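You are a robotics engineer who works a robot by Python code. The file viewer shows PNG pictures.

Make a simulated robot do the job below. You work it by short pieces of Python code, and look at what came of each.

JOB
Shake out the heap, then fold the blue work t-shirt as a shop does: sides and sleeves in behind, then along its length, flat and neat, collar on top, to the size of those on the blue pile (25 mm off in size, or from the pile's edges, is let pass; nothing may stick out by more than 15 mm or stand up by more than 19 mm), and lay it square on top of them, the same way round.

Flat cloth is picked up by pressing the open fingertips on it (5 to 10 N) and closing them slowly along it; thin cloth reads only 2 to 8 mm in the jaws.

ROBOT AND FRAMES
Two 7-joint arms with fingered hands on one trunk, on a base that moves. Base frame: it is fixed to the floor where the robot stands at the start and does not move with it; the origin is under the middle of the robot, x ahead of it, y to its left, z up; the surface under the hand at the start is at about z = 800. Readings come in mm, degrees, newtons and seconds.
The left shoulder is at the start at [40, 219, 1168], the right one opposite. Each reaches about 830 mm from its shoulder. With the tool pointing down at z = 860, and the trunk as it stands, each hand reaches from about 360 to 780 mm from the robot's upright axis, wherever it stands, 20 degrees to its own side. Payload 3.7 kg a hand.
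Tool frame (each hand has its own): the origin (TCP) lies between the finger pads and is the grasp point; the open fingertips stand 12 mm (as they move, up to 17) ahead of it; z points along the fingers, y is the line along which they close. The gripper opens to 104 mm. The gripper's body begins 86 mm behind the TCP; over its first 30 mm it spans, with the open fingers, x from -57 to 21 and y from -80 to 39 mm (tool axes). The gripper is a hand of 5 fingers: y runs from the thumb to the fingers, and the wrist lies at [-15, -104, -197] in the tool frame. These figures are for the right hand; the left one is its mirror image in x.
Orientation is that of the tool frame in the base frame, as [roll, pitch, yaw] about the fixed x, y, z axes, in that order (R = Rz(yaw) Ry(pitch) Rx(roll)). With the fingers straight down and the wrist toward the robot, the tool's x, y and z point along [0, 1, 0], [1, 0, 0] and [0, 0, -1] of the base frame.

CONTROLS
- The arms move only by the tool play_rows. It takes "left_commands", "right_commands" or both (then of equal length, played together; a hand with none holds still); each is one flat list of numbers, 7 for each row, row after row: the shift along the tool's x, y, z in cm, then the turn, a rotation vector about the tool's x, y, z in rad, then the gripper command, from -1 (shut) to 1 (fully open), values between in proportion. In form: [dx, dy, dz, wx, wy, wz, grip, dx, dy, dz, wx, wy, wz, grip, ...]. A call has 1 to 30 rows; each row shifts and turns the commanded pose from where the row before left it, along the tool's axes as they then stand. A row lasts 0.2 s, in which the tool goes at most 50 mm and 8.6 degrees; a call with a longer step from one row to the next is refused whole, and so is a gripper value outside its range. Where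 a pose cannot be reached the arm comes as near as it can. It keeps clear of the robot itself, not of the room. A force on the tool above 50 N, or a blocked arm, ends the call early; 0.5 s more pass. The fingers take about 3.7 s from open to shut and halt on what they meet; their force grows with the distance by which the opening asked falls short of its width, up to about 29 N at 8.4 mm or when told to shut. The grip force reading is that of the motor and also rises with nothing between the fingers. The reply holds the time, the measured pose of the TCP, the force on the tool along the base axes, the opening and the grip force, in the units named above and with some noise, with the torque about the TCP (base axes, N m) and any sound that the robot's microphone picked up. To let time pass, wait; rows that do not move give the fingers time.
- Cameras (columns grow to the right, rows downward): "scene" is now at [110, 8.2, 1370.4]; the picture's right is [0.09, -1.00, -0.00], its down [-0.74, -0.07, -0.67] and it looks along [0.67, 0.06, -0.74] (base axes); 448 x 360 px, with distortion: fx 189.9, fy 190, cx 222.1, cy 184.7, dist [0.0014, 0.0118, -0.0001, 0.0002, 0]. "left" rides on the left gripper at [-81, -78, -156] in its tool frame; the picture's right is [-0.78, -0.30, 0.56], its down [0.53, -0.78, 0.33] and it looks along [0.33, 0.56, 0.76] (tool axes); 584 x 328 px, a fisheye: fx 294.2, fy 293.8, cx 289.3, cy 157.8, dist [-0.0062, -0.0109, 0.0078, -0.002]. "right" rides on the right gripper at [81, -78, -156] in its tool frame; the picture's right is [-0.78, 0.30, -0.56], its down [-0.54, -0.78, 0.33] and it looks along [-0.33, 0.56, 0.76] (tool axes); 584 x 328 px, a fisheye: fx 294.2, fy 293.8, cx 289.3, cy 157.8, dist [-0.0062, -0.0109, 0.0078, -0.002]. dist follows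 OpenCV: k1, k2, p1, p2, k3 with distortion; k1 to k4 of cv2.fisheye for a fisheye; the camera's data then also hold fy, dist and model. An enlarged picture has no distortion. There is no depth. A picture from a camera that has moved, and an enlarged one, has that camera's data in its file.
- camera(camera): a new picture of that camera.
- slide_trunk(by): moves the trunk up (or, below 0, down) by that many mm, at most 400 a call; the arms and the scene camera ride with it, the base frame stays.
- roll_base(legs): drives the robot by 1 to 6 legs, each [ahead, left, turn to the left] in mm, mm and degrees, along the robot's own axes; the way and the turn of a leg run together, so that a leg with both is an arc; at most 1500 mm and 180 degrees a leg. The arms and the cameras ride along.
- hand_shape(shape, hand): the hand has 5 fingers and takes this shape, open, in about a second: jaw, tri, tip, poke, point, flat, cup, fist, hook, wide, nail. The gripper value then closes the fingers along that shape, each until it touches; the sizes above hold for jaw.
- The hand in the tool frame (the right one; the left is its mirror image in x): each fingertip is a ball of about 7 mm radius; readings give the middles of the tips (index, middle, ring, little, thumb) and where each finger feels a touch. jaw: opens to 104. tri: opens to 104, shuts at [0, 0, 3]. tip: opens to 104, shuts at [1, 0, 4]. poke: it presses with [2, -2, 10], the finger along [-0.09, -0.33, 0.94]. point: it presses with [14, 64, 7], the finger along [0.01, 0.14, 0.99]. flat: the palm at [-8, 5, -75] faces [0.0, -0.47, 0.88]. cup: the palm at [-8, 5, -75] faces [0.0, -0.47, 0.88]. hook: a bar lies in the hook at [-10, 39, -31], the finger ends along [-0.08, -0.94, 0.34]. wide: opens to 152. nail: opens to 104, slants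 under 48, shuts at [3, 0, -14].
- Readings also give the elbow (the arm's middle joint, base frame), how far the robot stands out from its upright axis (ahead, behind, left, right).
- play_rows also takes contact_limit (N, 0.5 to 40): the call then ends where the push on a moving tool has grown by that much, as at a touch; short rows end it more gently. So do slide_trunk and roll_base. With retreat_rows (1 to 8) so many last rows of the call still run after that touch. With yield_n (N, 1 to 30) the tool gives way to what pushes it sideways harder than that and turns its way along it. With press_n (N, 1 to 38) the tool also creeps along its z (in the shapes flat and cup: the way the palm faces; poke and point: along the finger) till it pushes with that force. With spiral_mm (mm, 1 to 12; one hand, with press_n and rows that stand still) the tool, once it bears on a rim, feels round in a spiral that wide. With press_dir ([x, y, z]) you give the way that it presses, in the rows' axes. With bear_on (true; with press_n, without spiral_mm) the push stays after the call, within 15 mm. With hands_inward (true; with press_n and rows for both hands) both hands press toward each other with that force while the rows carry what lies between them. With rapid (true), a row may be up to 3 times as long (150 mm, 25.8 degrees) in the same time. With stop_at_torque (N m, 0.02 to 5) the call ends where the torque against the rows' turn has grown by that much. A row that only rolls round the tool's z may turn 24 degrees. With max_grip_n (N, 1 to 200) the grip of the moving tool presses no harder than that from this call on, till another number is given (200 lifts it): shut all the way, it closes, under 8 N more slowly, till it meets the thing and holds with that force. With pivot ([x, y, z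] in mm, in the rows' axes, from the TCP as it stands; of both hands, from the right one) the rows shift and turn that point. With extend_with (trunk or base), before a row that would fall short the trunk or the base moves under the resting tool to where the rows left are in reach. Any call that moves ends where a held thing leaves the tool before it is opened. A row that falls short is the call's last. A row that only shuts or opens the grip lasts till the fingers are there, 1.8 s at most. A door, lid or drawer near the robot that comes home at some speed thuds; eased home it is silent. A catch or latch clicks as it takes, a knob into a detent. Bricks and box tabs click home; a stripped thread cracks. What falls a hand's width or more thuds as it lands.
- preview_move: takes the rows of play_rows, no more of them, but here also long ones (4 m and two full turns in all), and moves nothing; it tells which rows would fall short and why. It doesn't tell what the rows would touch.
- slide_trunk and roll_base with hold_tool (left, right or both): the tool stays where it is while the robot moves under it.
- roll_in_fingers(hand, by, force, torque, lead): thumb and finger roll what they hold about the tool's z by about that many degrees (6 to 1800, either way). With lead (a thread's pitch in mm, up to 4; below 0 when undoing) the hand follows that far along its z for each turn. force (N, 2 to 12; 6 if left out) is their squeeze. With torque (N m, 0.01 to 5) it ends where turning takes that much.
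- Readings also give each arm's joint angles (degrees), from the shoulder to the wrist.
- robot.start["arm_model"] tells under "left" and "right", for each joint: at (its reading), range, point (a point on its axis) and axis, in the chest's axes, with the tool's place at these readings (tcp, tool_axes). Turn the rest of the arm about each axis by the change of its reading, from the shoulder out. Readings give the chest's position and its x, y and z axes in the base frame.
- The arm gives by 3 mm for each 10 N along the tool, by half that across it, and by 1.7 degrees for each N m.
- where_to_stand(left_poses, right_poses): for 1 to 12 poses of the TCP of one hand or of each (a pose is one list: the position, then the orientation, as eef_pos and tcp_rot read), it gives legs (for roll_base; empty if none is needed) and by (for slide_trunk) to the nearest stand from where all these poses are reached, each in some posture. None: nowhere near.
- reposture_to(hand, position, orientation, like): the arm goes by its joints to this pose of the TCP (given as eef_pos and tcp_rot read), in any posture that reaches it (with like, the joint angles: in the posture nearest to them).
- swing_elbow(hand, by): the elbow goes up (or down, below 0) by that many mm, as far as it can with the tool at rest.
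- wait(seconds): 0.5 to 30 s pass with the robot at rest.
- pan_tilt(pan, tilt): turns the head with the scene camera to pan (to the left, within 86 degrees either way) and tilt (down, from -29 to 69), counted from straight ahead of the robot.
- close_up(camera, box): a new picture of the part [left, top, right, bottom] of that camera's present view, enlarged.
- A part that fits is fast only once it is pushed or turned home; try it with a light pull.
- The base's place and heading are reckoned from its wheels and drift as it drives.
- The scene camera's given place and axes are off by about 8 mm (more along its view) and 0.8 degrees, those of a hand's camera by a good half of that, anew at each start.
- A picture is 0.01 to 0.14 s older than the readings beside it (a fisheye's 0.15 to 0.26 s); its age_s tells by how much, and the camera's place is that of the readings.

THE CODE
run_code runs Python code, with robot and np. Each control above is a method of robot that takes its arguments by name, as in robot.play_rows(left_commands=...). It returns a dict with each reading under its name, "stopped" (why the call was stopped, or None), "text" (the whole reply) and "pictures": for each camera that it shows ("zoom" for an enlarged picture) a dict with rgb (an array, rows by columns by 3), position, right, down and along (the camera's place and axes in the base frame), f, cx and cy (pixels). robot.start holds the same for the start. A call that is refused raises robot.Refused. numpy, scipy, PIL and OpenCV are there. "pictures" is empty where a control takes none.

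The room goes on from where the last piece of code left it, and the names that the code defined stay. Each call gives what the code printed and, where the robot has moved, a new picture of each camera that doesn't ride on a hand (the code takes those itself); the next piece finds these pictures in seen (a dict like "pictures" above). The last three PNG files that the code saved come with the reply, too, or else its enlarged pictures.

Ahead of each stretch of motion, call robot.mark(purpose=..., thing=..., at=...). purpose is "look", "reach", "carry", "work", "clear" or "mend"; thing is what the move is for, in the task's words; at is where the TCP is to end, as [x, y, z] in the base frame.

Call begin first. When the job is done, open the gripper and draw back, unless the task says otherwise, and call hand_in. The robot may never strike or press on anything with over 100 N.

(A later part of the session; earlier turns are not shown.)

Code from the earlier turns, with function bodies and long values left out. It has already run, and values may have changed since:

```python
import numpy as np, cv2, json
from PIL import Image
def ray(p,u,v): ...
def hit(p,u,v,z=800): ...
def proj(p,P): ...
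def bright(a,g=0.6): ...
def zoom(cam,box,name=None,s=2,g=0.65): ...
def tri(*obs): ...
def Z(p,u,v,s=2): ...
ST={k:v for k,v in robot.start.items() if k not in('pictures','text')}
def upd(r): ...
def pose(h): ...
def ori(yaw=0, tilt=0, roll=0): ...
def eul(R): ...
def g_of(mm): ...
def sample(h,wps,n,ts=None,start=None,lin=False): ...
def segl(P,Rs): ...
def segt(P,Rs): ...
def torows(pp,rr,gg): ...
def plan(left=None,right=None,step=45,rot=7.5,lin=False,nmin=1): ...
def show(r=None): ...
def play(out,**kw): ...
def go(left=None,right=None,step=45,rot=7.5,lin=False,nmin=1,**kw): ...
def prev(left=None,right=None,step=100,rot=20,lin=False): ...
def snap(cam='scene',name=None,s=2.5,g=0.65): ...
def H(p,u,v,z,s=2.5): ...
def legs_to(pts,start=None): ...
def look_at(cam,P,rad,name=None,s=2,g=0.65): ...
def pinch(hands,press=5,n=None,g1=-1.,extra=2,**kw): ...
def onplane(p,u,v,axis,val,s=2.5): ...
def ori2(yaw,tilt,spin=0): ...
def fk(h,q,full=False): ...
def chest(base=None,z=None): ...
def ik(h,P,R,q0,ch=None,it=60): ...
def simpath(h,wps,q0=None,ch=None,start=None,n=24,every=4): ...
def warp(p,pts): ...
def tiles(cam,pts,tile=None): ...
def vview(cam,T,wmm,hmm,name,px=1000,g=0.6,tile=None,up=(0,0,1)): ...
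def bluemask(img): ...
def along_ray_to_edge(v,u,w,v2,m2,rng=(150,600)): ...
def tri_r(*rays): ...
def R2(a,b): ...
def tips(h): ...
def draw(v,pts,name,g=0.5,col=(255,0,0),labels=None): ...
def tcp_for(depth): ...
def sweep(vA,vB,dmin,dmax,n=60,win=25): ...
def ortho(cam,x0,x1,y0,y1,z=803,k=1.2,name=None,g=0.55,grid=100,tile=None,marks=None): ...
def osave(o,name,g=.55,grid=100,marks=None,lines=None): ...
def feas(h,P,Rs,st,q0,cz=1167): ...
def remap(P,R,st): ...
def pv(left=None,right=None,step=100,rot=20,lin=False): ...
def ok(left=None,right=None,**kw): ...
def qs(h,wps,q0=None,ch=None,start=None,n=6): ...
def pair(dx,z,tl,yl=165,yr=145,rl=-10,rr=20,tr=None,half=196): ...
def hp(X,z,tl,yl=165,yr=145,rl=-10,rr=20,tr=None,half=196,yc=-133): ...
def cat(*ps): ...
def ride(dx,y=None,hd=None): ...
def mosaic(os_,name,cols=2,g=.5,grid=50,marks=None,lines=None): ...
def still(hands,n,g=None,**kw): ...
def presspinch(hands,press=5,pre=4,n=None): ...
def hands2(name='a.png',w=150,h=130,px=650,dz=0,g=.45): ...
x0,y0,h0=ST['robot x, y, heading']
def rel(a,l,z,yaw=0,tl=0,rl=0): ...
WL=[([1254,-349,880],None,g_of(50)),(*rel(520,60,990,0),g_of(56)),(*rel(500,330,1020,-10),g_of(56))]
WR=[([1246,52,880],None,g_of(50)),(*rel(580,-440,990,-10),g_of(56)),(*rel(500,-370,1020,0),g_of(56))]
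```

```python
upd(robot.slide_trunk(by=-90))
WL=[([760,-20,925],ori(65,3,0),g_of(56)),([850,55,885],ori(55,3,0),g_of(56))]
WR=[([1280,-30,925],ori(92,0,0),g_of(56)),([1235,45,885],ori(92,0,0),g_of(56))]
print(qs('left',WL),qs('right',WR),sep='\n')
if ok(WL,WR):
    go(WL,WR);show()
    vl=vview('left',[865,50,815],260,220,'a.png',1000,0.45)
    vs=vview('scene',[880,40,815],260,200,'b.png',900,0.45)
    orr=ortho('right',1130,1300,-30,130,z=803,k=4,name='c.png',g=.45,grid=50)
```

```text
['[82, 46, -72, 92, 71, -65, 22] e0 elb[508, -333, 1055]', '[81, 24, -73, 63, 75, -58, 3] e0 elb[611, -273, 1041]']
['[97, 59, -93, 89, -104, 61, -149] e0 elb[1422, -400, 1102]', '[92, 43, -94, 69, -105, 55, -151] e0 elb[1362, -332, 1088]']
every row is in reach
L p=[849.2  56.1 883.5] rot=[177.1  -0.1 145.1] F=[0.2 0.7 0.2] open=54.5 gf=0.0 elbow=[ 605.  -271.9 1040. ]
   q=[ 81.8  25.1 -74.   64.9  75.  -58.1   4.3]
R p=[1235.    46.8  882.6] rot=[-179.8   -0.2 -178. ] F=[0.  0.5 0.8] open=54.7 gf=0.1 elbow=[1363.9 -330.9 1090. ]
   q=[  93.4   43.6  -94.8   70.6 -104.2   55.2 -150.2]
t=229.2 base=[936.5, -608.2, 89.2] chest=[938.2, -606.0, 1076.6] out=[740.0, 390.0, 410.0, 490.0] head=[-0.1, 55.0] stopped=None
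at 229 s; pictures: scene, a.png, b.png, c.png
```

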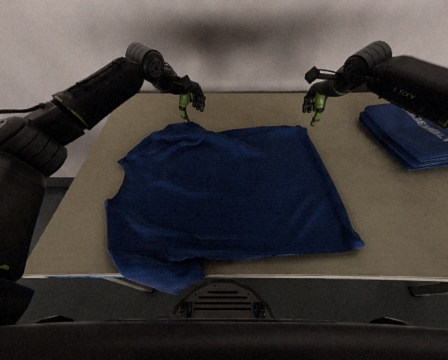

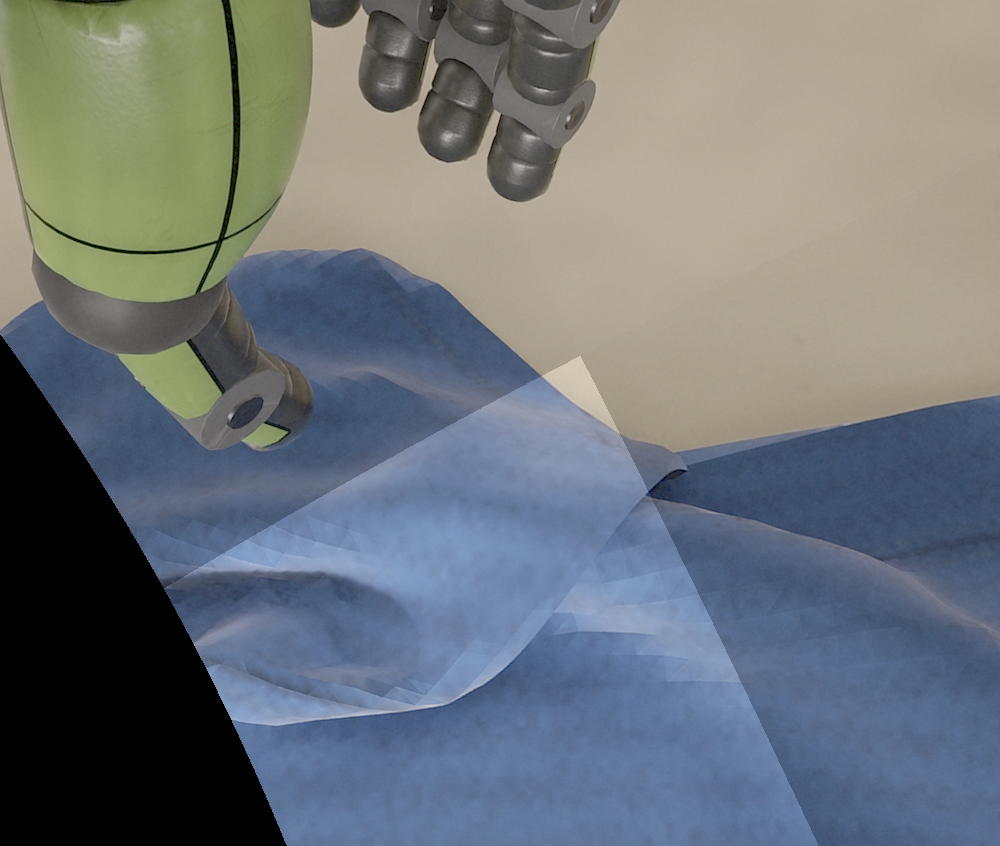

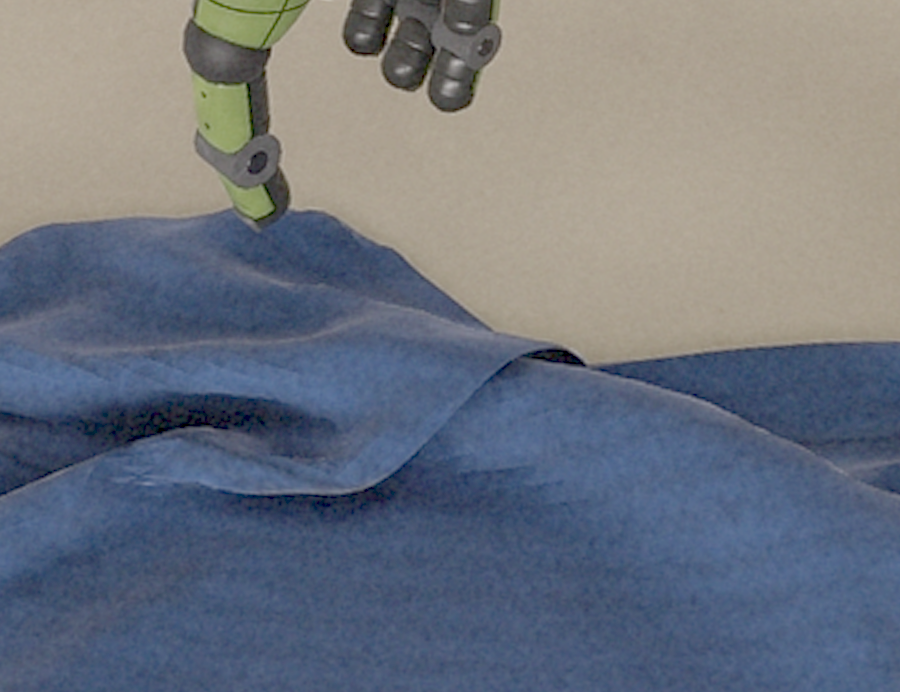

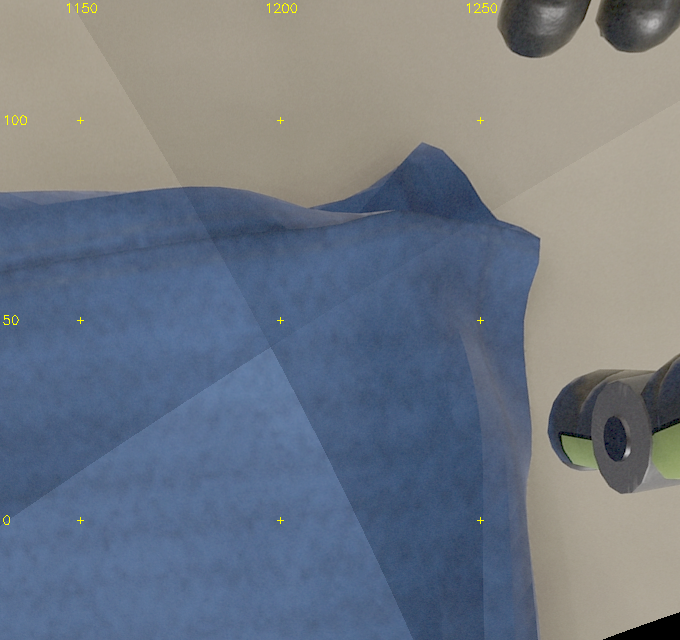

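```python
print('corner',tri((vl,687,468),(vs,586,365)))
print('lip',tri((vl,650,497),(vs,522,355)))
print('low corner',tri((vl,447,704),(vs,365,490)))
print('cuff top',tri((vl,437,284),(vs,393,249)))
print('top2',tri((vl,362,249),(vs,325,212)))
for uv in((560,385),(500,335)): print(hit(vl,*uv,805))
```

```text
corner (array([916.9,  42.5, 807.8]), [2.8, 2.8])
lip (array([901.6,  25.9, 825. ]), [0.4, 0.4])
low corner (array([858.6, -20.3, 811.8]), [4.7, 4.7])
cuff top (array([849.8, 106.7, 797.2]), [4.9, 4.9])
top2 (array([828.2, 109.9, 808.6]), [4.8, 4.8])
[881.4  67.1 805. ]
[864.5  83.2 805. ]
at 229 s; pictures: none, as the robot has not moved
```

```python
Rg=ori(48,0,0)
WL=[([861,73,845],Rg,g_of(48)),([861,73,816],Rg,g_of(48))]
if ok(WL):
    go(WL,step=25)
    presspinch(['left'],5);show()
    robot.mark(purpose='work',thing='far sleeve: draw it out flat',at=[845,175,850])
    WL=[([858,85,860],ori(55,5,0)),([850,120,885],ori(65,15,0))]
    if ok(WL):
        go(WL,step=22);show()
        vl=vview('left',[850,90,850],300,260,'a.png',1000,0.45)
        vs=vview('scene',[860,40,830],480,300,'b.png',1100,0.45)
```

```text
every row is in reach
L p=[861.   73.8 809.8] rot=[179.7   0.  137.9] F=[-0.5  1.1  3.5] open=7.6 gf=28.8 elbow=[ 652.9 -262.9 1010.1]
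   q=[ 76.3  16.  -71.8  46.5  80.3 -54.8 -16.2]
R p=[1234.9   46.9  882.1] rot=[-179.8   -0.2 -178. ] F=[0.4 0.5 0.3] open=54.7 gf=0.1 elbow=[1364.1 -331.  1088.9]
   q=[  93.3   43.6  -94.8   70.5 -104.2   55.1 -150.2]
t=235.4 base=[936.5, -608.2, 89.2] chest=[938.5, -606.1, 1076.6] out=[740.0, 390.0, 360.0, 490.0] head=[-0.1, 55.0] stopped=None
every row is in reach
L p=[850.4 118.9 882.7] rot=[165.4   0.  154.8] F=[ 0.   0.2 -0.1] open=4.6 gf=28.4 elbow=[ 625.  -267.9 1023. ]
   q=[ 78.6  21.2 -71.1  57.   63.3 -45.3  12.2]
R p=[1234.8   47.   882.1] rot=[-179.8   -0.2 -178. ] F=[0.3 0.3 0.3] open=54.7 gf=0.0 elbow=[1364.1 -331.  1088.9]
   q=[  93.3   43.6  -94.8   70.6 -104.2   55.1 -150.1]
t=237.6 base=[936.5, -608.2, 89.2] chest=[938.4, -605.8, 1076.6] out=[780.0, 390.0, 390.0, 490.0] head=[-0.1, 55.0] stopped=None
at 238 s; pictures: scene, a.png, b.png
```

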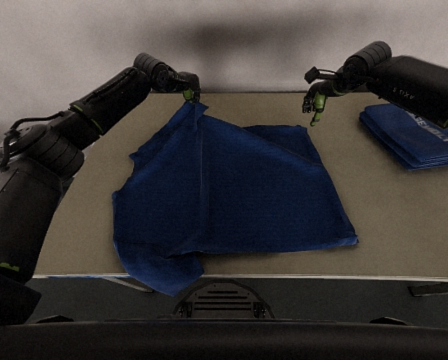

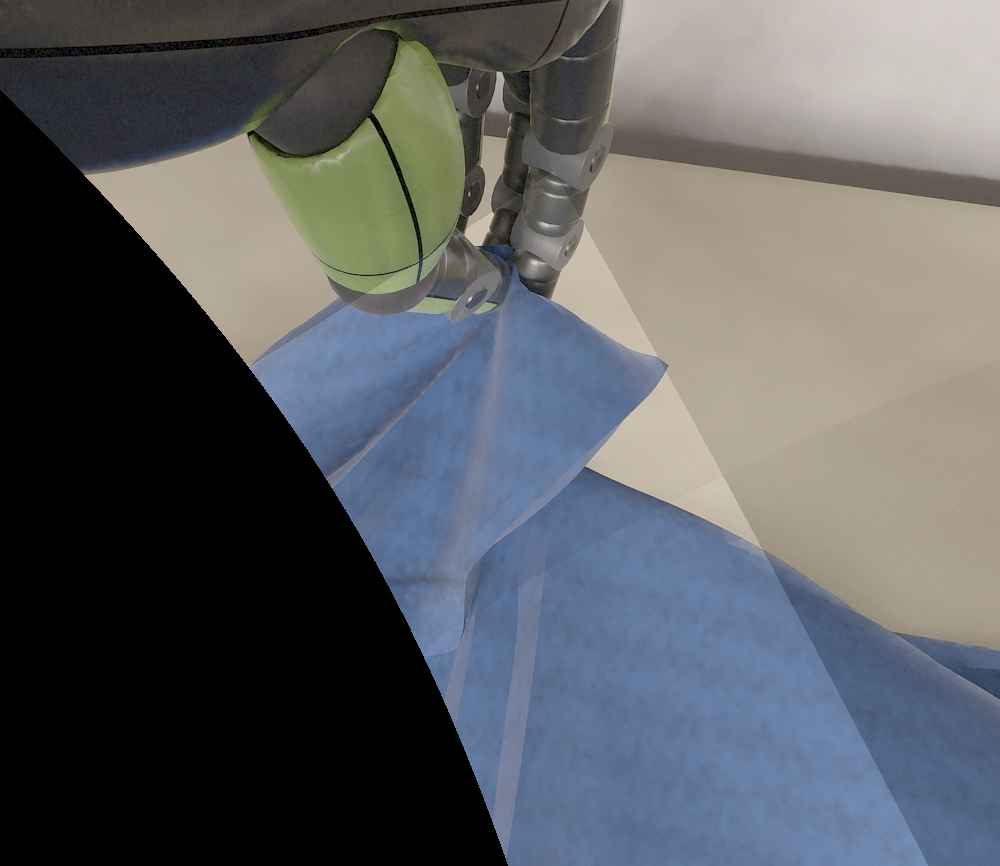

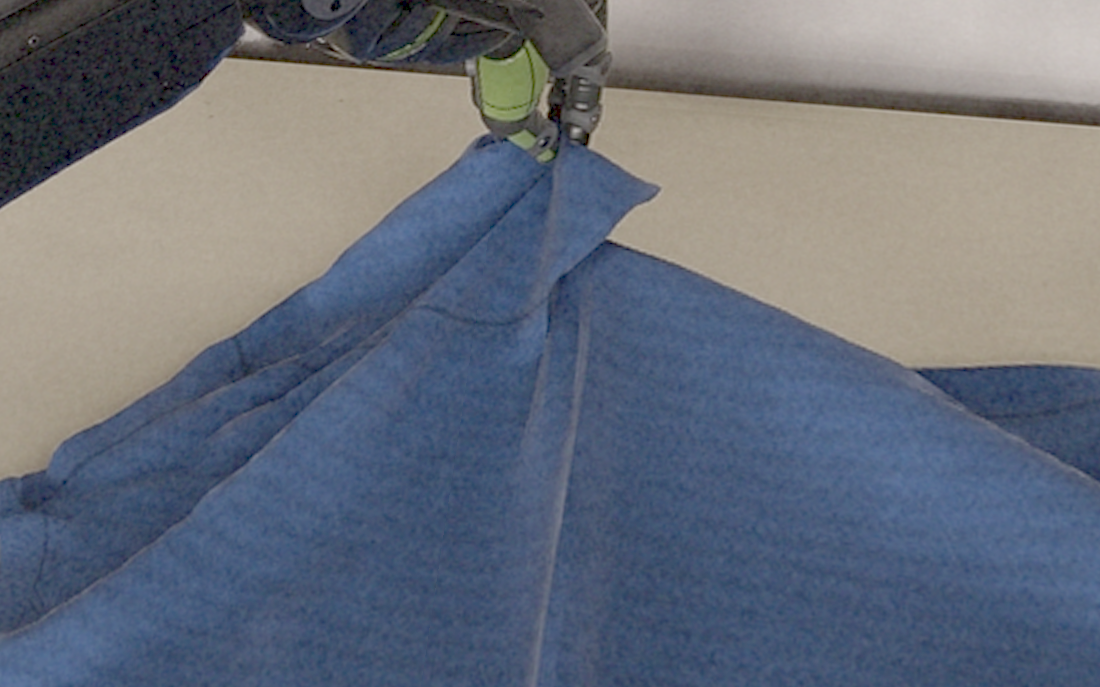

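```python
o=ortho('scene',540,1340,-520,260,z=803,k=1.3,name='a.png',g=.45)
vr=vview('right',[900,70,840],400,260,'b.png',1000,0.45)
```

```text
at 238 s; pictures: a.png, b.png
```

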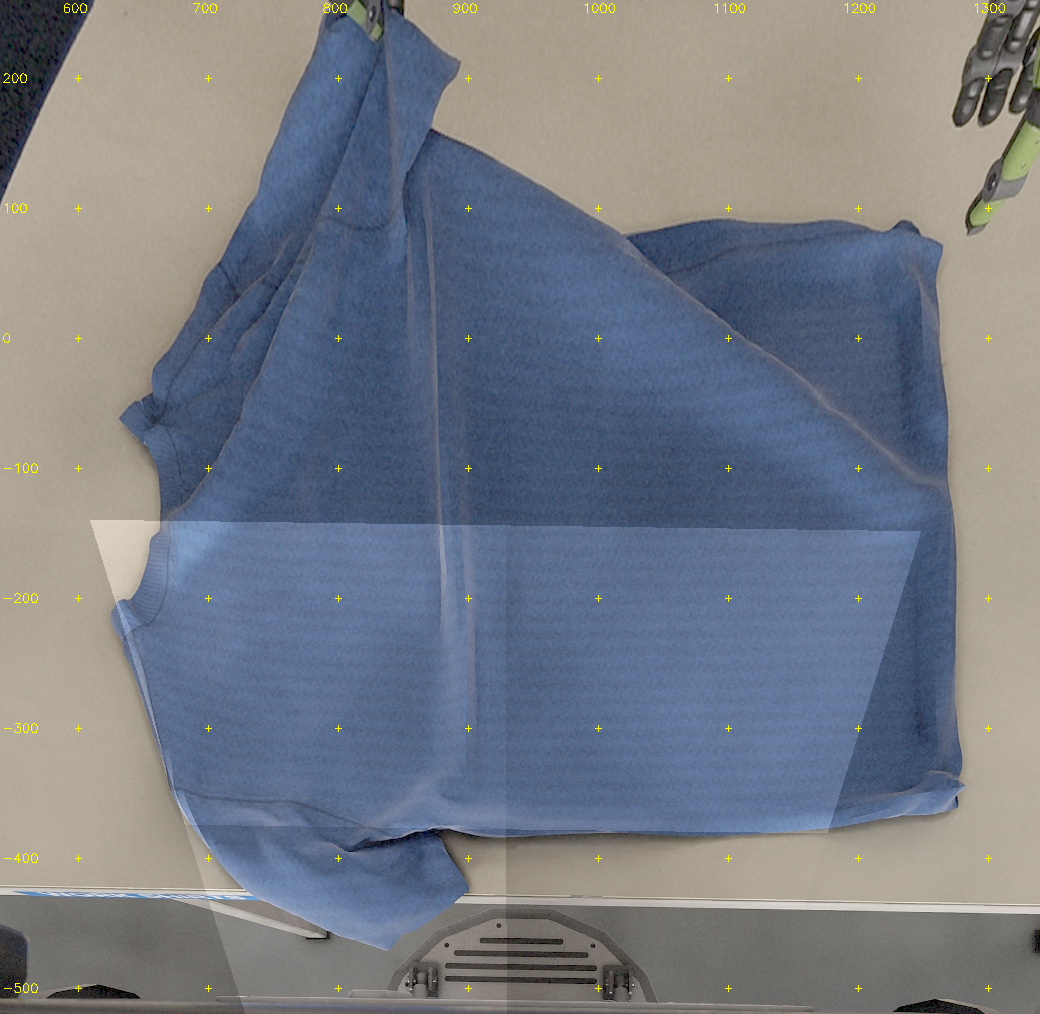

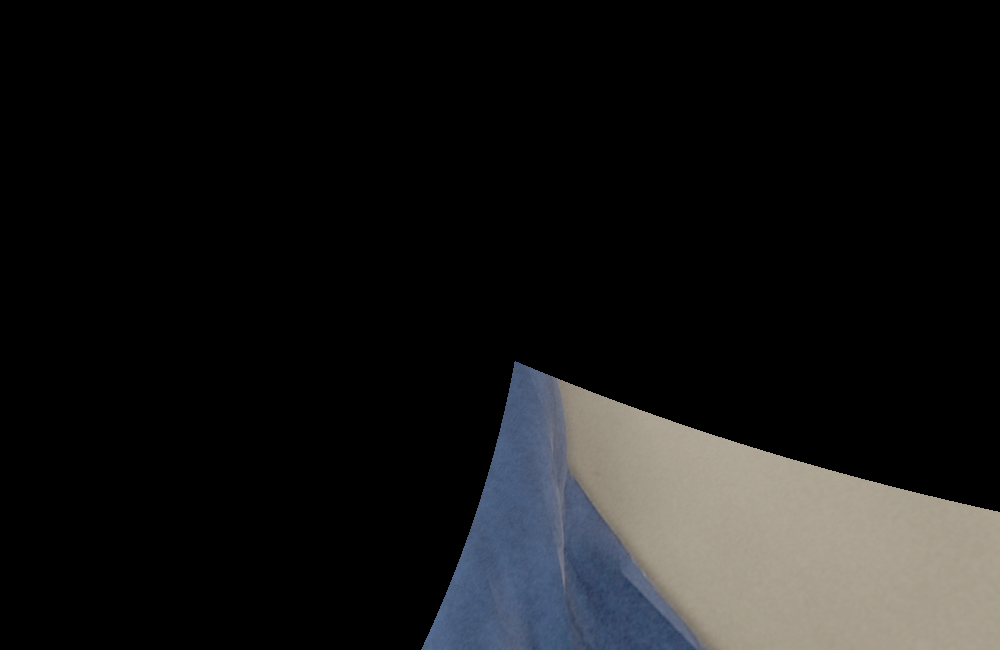

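```python
go([([842,127,850],ori(62,10,0)),([838,130,822],ori(60,6,0))],step=18);show()
vl=vview('left',[850,90,820],300,260,'b.png',1000,0.45)
o=ortho('scene',580,1300,-250,230,z=806,k=1.6,name='a.png',g=.45)
```

```text
L p=[837.4 131.2 821.6] rot=[173.9  -0.2 150.2] F=[0.4 0.4 0.3] open=4.6 gf=28.5 elbow=[ 685.1 -256.1 1018. ]
   q=[ 77.9  10.1 -67.3  30.6  76.4 -47.5 -14.9]
R p=[1235.    46.9  882.3] rot=[-179.8   -0.2 -178. ] F=[0.4 0.3 0.6] open=54.7 gf=0.1 elbow=[1364.1 -331.  1088.9]
   q=[  93.3   43.6  -94.9   70.6 -104.2   55.1 -150.1]
t=239.4 base=[936.5, -608.2, 89.2] chest=[938.5, -605.8, 1076.6] out=[790.0, 390.0, 330.0, 490.0] head=[-0.1, 55.0] stopped=None
at 239 s; pictures: scene, b.png, a.png
```

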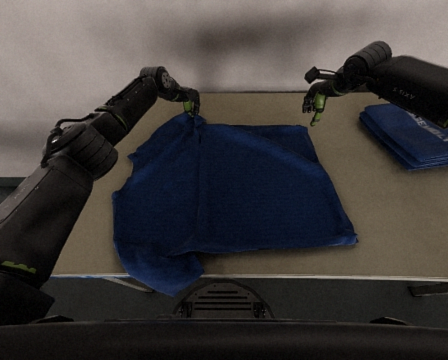

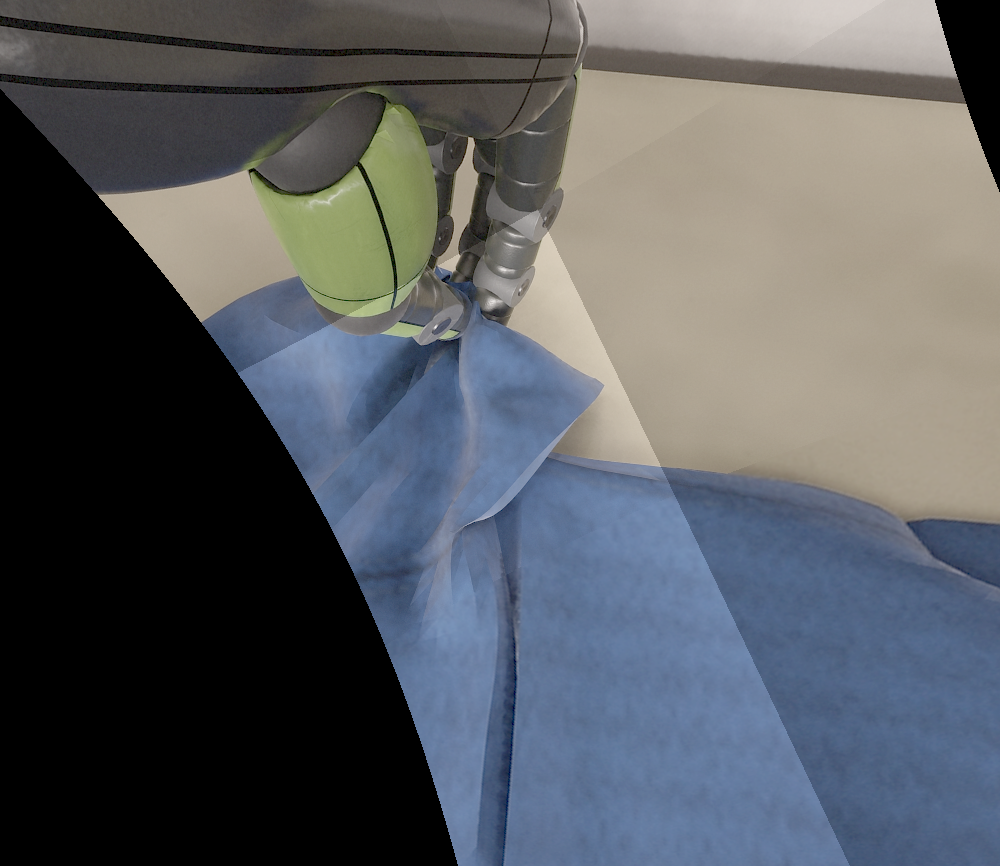

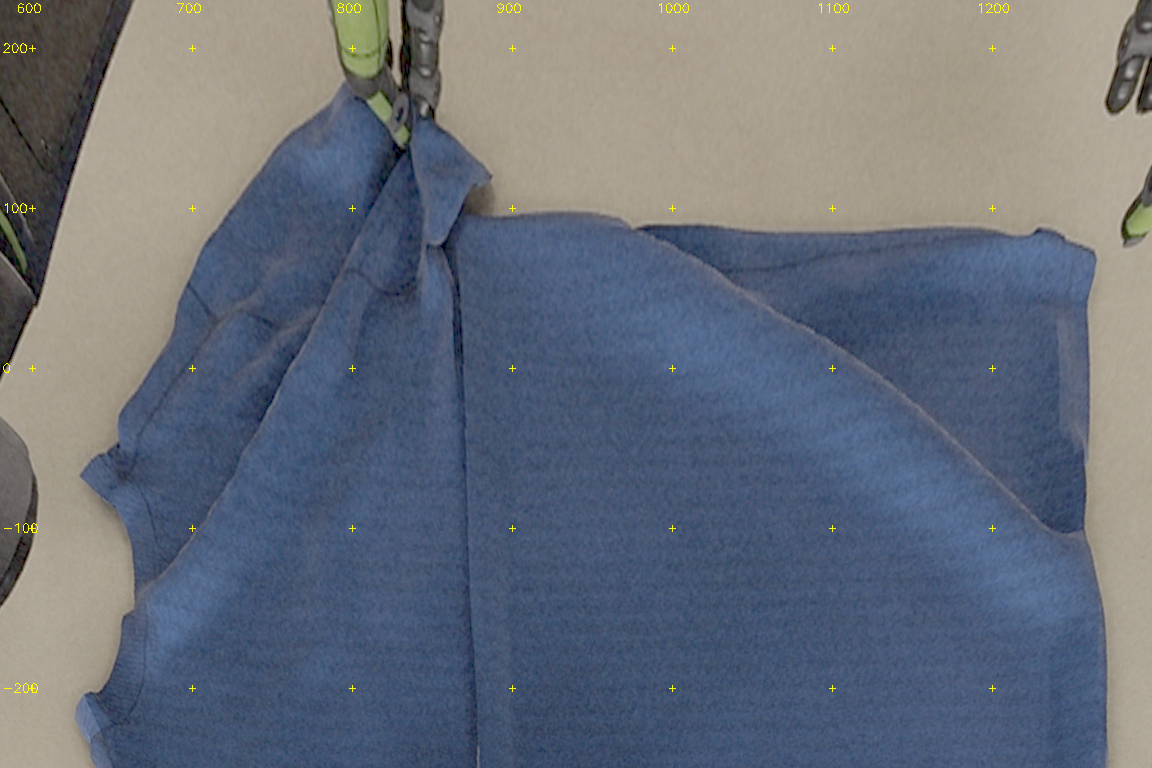

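```python
robot.mark(purpose='mend',thing='far sleeve: pinch took the body too',at=[845,130,880])
go([([838,130,826],None,g_of(45))],nmin=7)
go([([845,125,885],ori(55,5,0),g_of(45))],step=30);show()
vl=vview('left',[850,100,815],280,240,'b.png',1000,0.45)
vs=vview('scene',[850,90,815],360,220,'a.png',1100,0.45,tile=60)
```

```text
L p=[845.3 124.3 885.6] rot=[174.8   0.1 145.2] F=[0.2 1.  0.1] open=43.2 gf=0.1 elbow=[ 683. -252. 1049.]
   q=[ 83.3  10.3 -64.5  31.8  78.4 -56.1 -18.8]
R p=[1235.1   46.9  882.2] rot=[-179.8   -0.2 -178. ] F=[0.2 0.5 0.2] open=54.7 gf=0.1 elbow=[1364.1 -331.  1088.9]
   q=[  93.3   43.6  -94.9   70.6 -104.2   55.1 -150.1]
t=243.9 base=[936.5, -608.2, 89.2] chest=[938.6, -605.9, 1076.6] out=[800.0, 390.0, 330.0, 490.0] head=[-0.1, 55.0] stopped=None
at 244 s; pictures: scene, b.png, a.png
```

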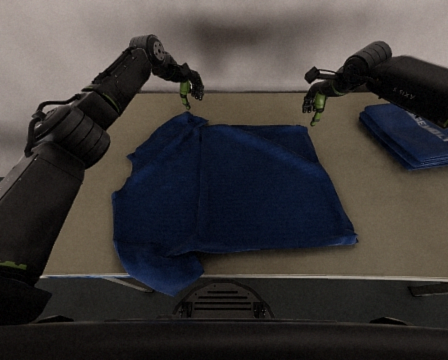

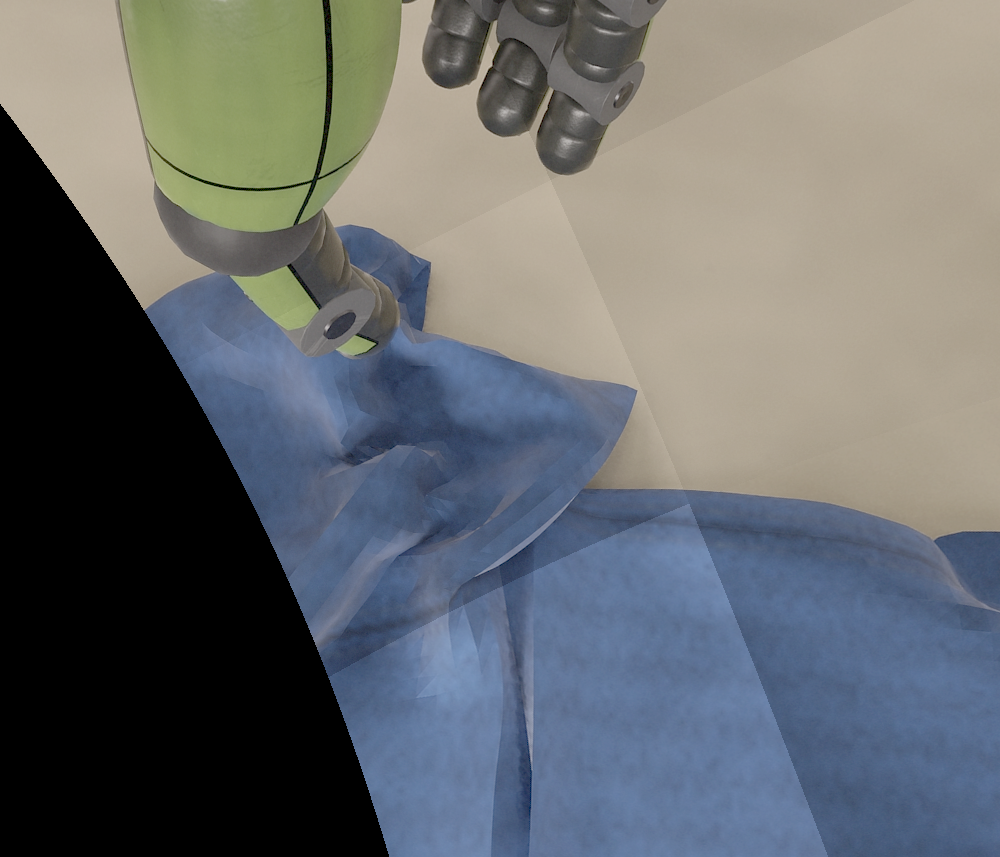

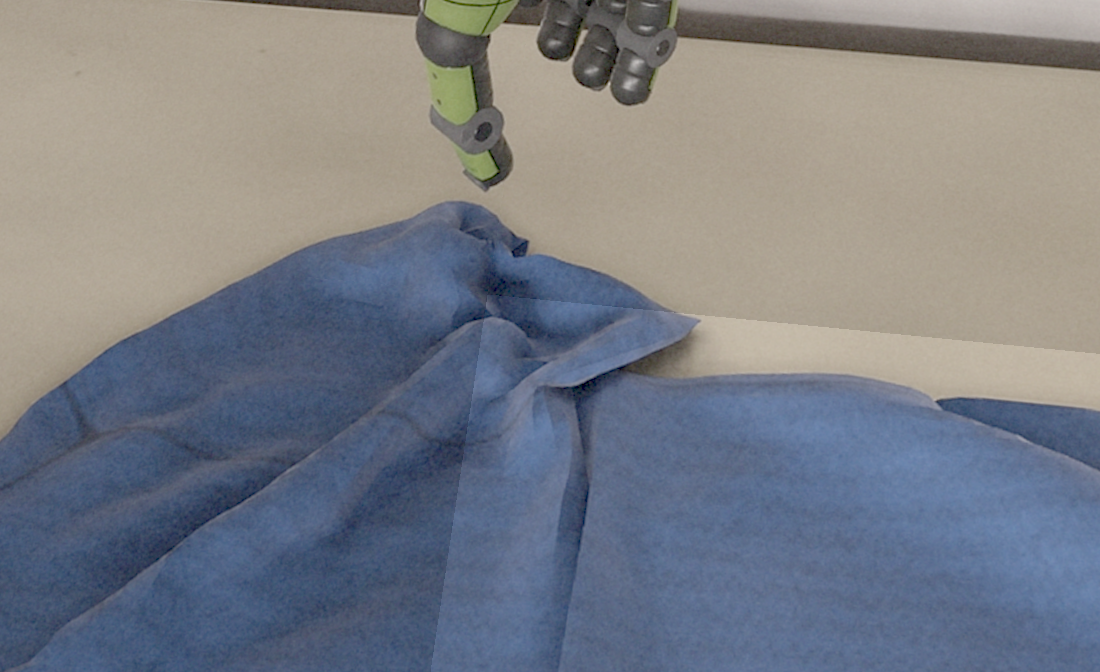

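```python
robot.mark(purpose='reach',thing='far shoulder and far hem corner',at=[724,78,812])
WL=[([780,100,890],ori(90,3,0),g_of(50)),([724,76,862],ori(122,0,0),g_of(50))]
WR=[([1236,55,875],ori(90,0,0),g_of(52)),([1236,62,858],ori(88,0,0),g_of(50))]
print(qs('left',WL+[([724,78,810],ori(122,0,0)),([670,100,850],ori(118,10,0))]))
if ok(WL,WR):
    go(WL,WR);show()
    oa=ortho('left',640,810,-10,160,z=804,k=3.4);ob=ortho('right',1140,1310,-10,160,z=804,k=3.4)
    mosaic([oa,ob],'a.png',g=.45,marks=np.vstack([tips('left'),tips('right')]))
```

```text
['[84, 23, -75, 58, 55, -64, 38] e0 elb[618, -267, 1049]', '[82, 24, -78, 60, 45, -80, 69] e0 elb[613, -270, 1042]', '[78, 23, -79, 57, 43, -75, 71] e0 elb[618, -271, 1018]', '[80, 30, -81, 63, 37, -69, 69] e0 elb[580, -285, 1031]']
every row is in reach
L p=[722.8  76.4 861.6] rot=[ 180.    -0.4 -148.2] F=[0.1 0.7 0.3] open=48.2 gf=0.1 elbow=[ 607.  -269.9 1050. ]
   q=[ 84.3  24.7 -81.6  61.1  47.7 -79.5  70.7]
R p=[1236.3   61.2  859.3] rot=[-180.     0.1  178.3] F=[0.  0.9 0.9] open=50.8 gf=0.1 elbow=[1351.2 -321.1 1080.1]
   q=[  91.1   40.6  -95.8   66.3 -107.    53.2 -146.2]
t=246.9 base=[936.5, -608.2, 89.2] chest=[938.1, -605.9, 1076.8] out=[740.0, 390.0, 400.0, 480.0] head=[-0.1, 55.0] stopped=None
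at 247 s; pictures: scene, a.png
```

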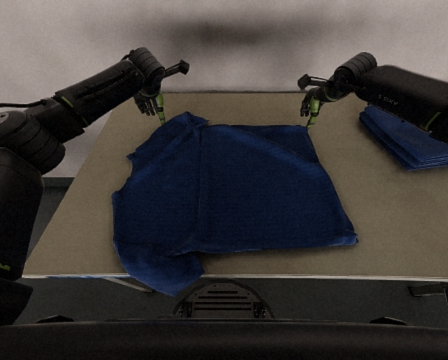

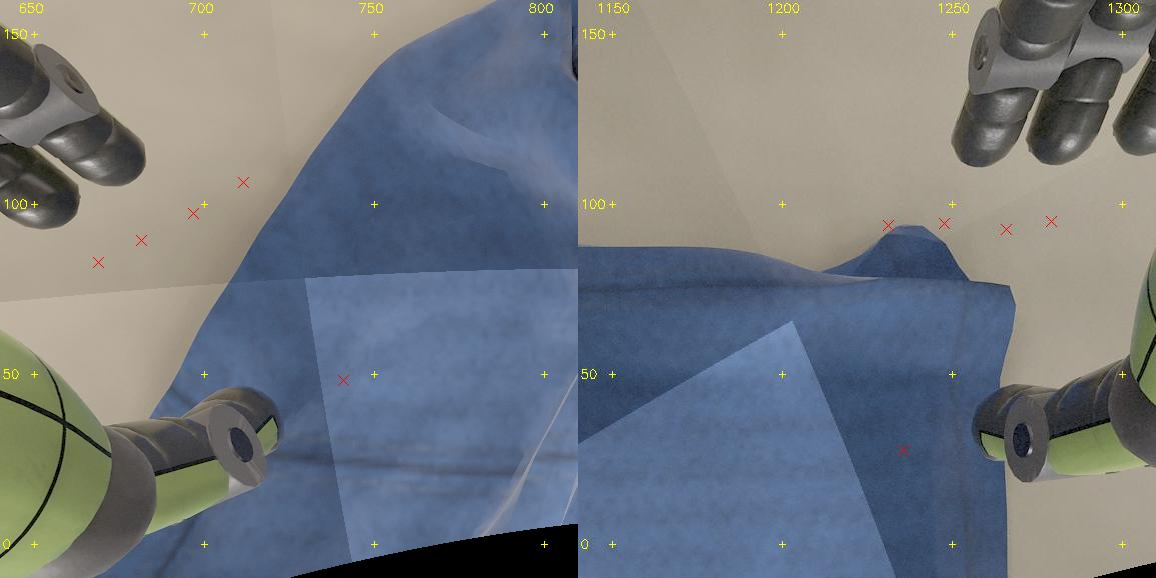

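```python
go([([724,77,816],ori(122,0,0))],[([1234,70,816],ori(88,0,0))],step=25)
presspinch(['left','right'],5);show()
robot.mark(purpose='work',thing='far side of the blue work t-shirt: stretch it flat',at=[680,85,880])
WL=[([712,76,850],ori(120,3,0)),([692,72,900],ori(116,6,0))]
WR=[([1236,68,850],ori(88,3,0)),([1240,62,900],ori(88,6,0))]
if ok(WL,WR):
    go(WL,WR,step=25);show()
    vs=vview('scene',[950,-60,840],800,500,'a.png',1300,0.45)
    hands2('b.png',w=220,h=190,dz=-20)
```

```text
L p=[724.9  77.  810.4] rot=[ 179.7    0.3 -148.1] F=[-1.5 -0.4  6.2] open=3.8 gf=28.7 elbow=[ 613.1 -271.9 1023.1]
   q=[ 79.   23.8 -81.9  59.1  44.1 -74.5  73.2]
R p=[1233.4   70.7  815. ] rot=[179.8   0.  177.7] F=[1.2 0.3 4.8] open=4.4 gf=29.3 elbow=[1338.  -310.9 1057.9]
   q=[  86.4   37.5  -96.4   61.  -108.6   48.3 -145.8]
t=254.2 base=[936.5, -608.3, 89.2] chest=[937.9, -607.7, 1076.7] out=[730.0, 390.0, 400.0, 460.0] head=[-0.1, 55.0] stopped=None
every row is in reach
L p=[692.5  72.5 897.2] rot=[ 174.3    0.1 -153.8] F=[ 0.4  0.2 -0.3] open=2.8 gf=29.5 elbow=[ 567.  -288.  1055.2]
   q=[ 84.6  32.7 -78.8  71.4  44.1 -77.9  66.9]
R p=[1239.5   61.7  897.2] rot=[174.2   0.3 177.9] F=[-0.1  0.1  0.1] open=1.4 gf=29.1 elbow=[1366.9 -334.1 1090.9]
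   q=[  93.7   44.3  -94.9   72.8 -112.3   52.6 -141.3]
t=255.9 base=[936.5, -608.2, 89.2] chest=[937.6, -606.5, 1076.7] out=[720.0, 390.0, 450.0, 490.0] head=[-0.1, 55.0] stopped=None
at 257 s; pictures: scene, a.png, b.png
```

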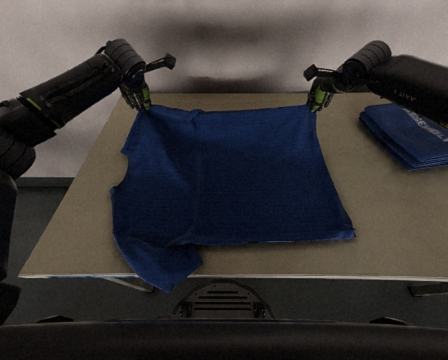

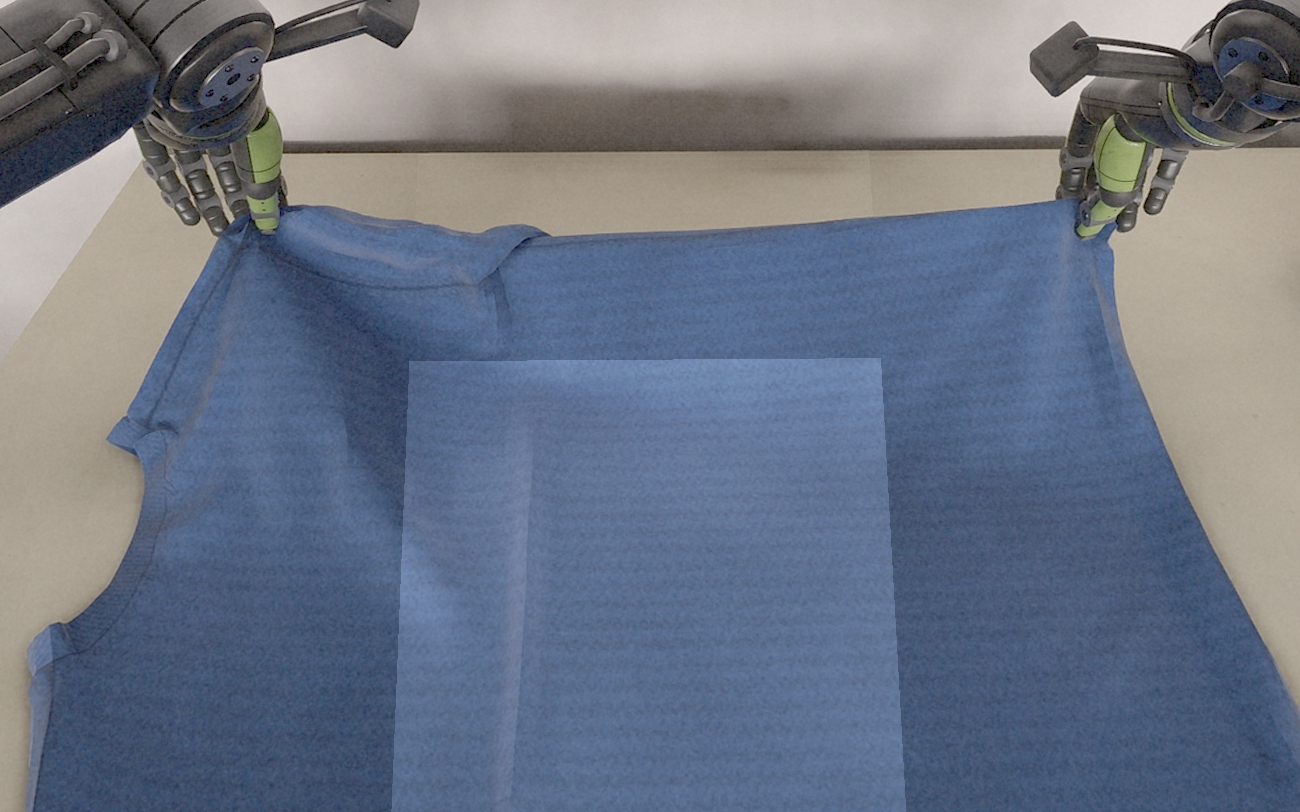

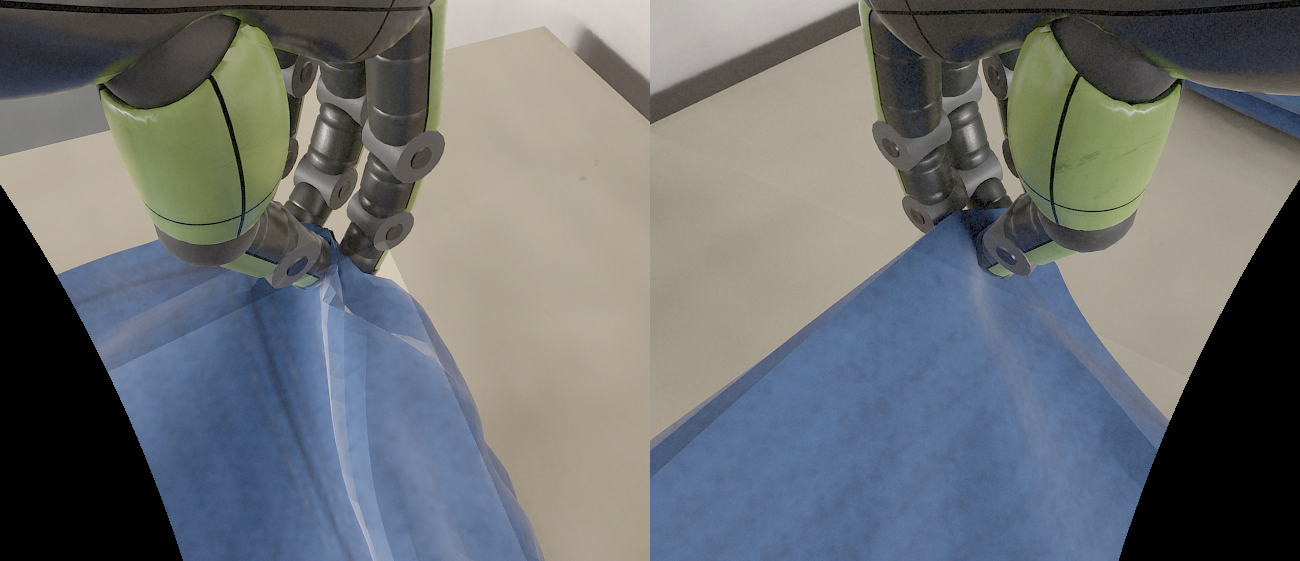

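```python
o=ortho('scene',540,1340,-500,260,z=803,k=1.3,name='a.png',g=.45)
pl=snap('left',None);pr=snap('right',None)
Image.fromarray(bright(np.vstack([pl['rgb'],pr['rgb']]),.5)).resize((1000,1124),Image.LANCZOS).save('c.png')
```

```text
at 257 s; pictures: a.png, c.png
```

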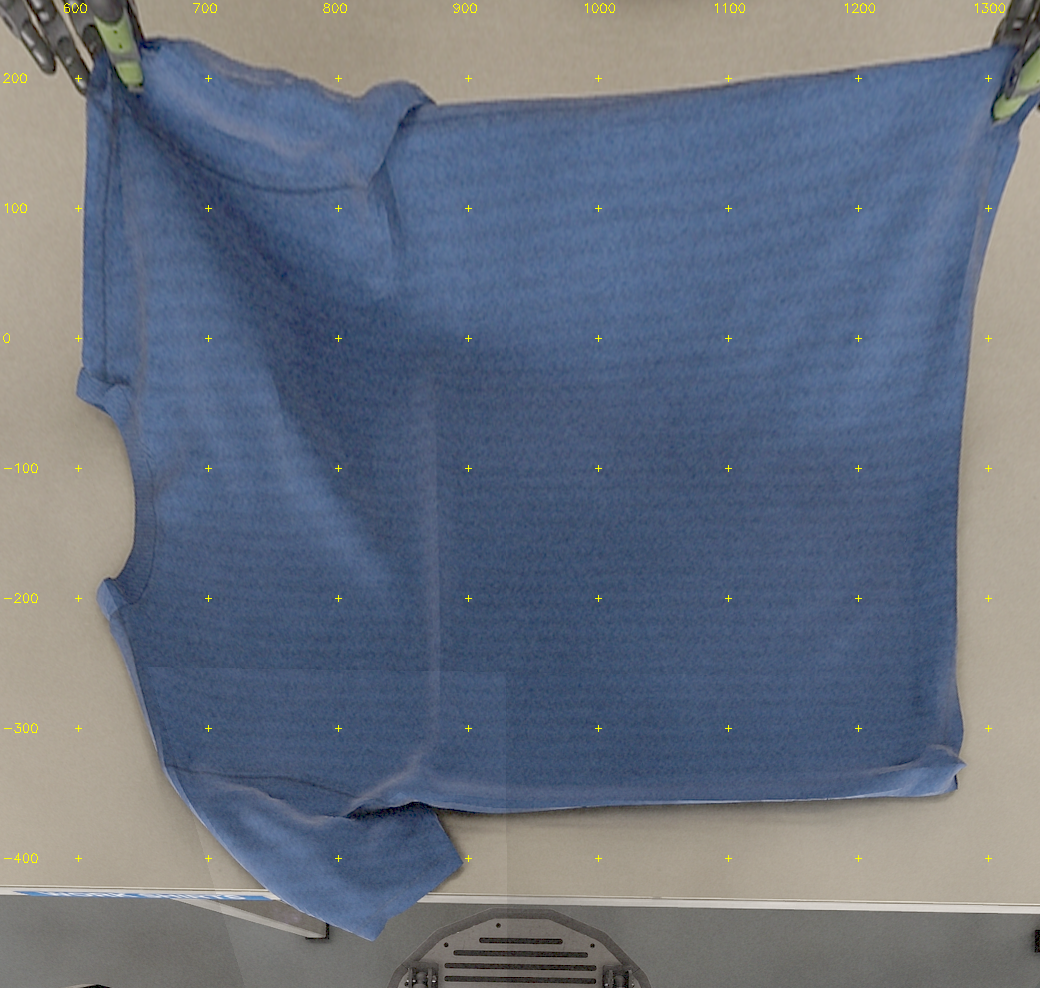

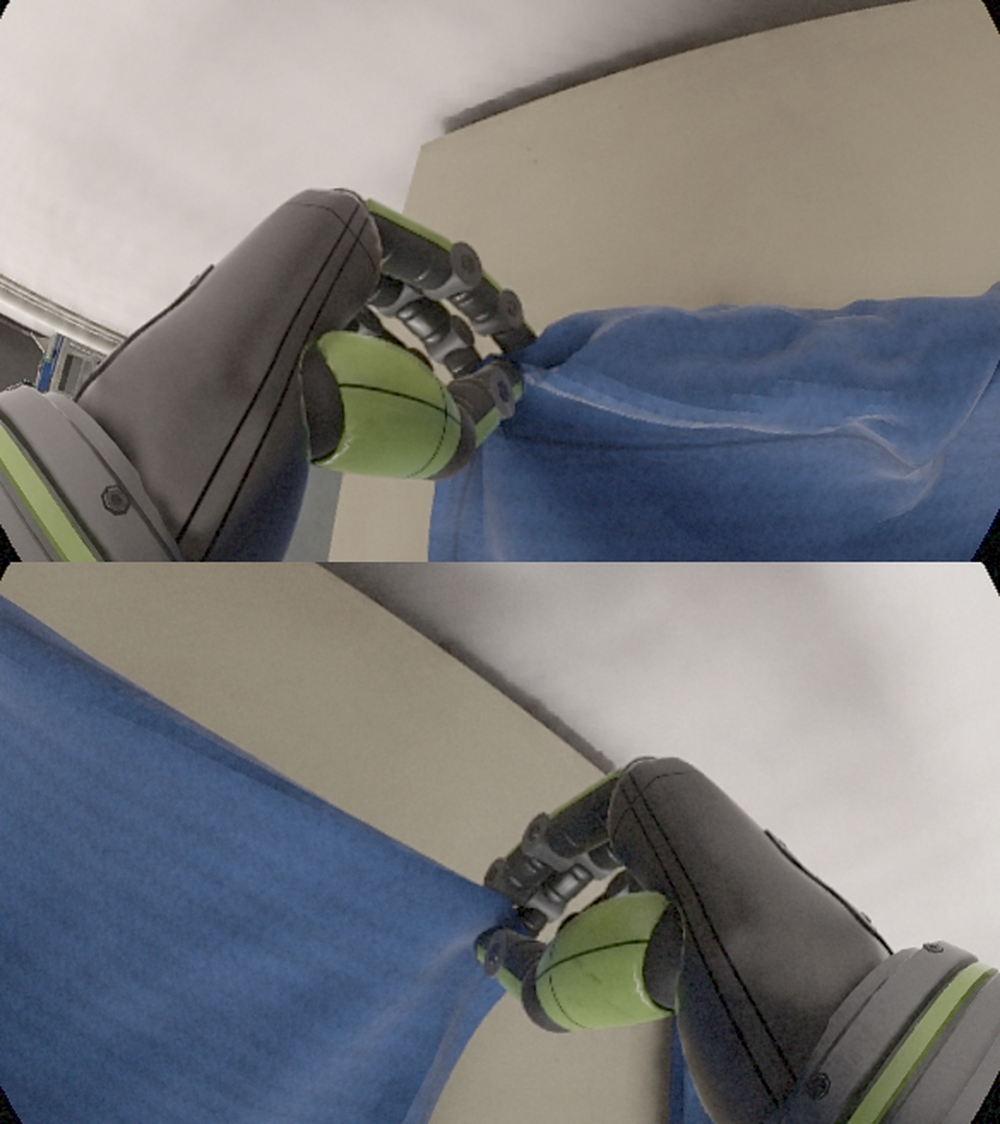

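```python
WL=[([679,66,895],ori(114,6,0)),([677,50,865],ori(114,3,0)),([677,52,826],ori(114,0,0))]
WR=[([1243,58,895],ori(88,6,0)),([1244,55,870],ori(88,3,0)),([1244,66,845],ori(88,0,0))]
if ok(WL,WR):
    go(WL,WR,step=18);show()
    o=ortho('scene',540,1340,-500,260,z=803,k=1.3,name='a.png',g=.45)
    vl=vview('left',[770,90,815],300,240,'b.png',1000,0.45)
```

```text
every row is in reach
L p=[676.9  52.2 825.6] rot=[ 179.8   -0.2 -156. ] F=[1.  0.7 0.1] open=2.8 gf=29.2 elbow=[ 551.  -300.9 1028. ]
   q=[ 78.4  36.1 -79.9  72.1  46.7 -72.5  65.1]
R p=[1243.5   66.6  845.5] rot=[179.6  -0.2 178.2] F=[-0.4  0.4  0.8] open=1.4 gf=28.6 elbow=[1350.  -319.2 1072. ]
   q=[  88.9   40.3  -95.    63.7 -107.    51.  -148. ]
t=259.1 base=[936.5, -608.2, 89.2] chest=[937.7, -606.1, 1077.7] out=[730.0, 390.0, 460.0, 470.0] head=[-0.1, 55.0] stopped=None
at 259 s; pictures: scene, a.png, b.png
```

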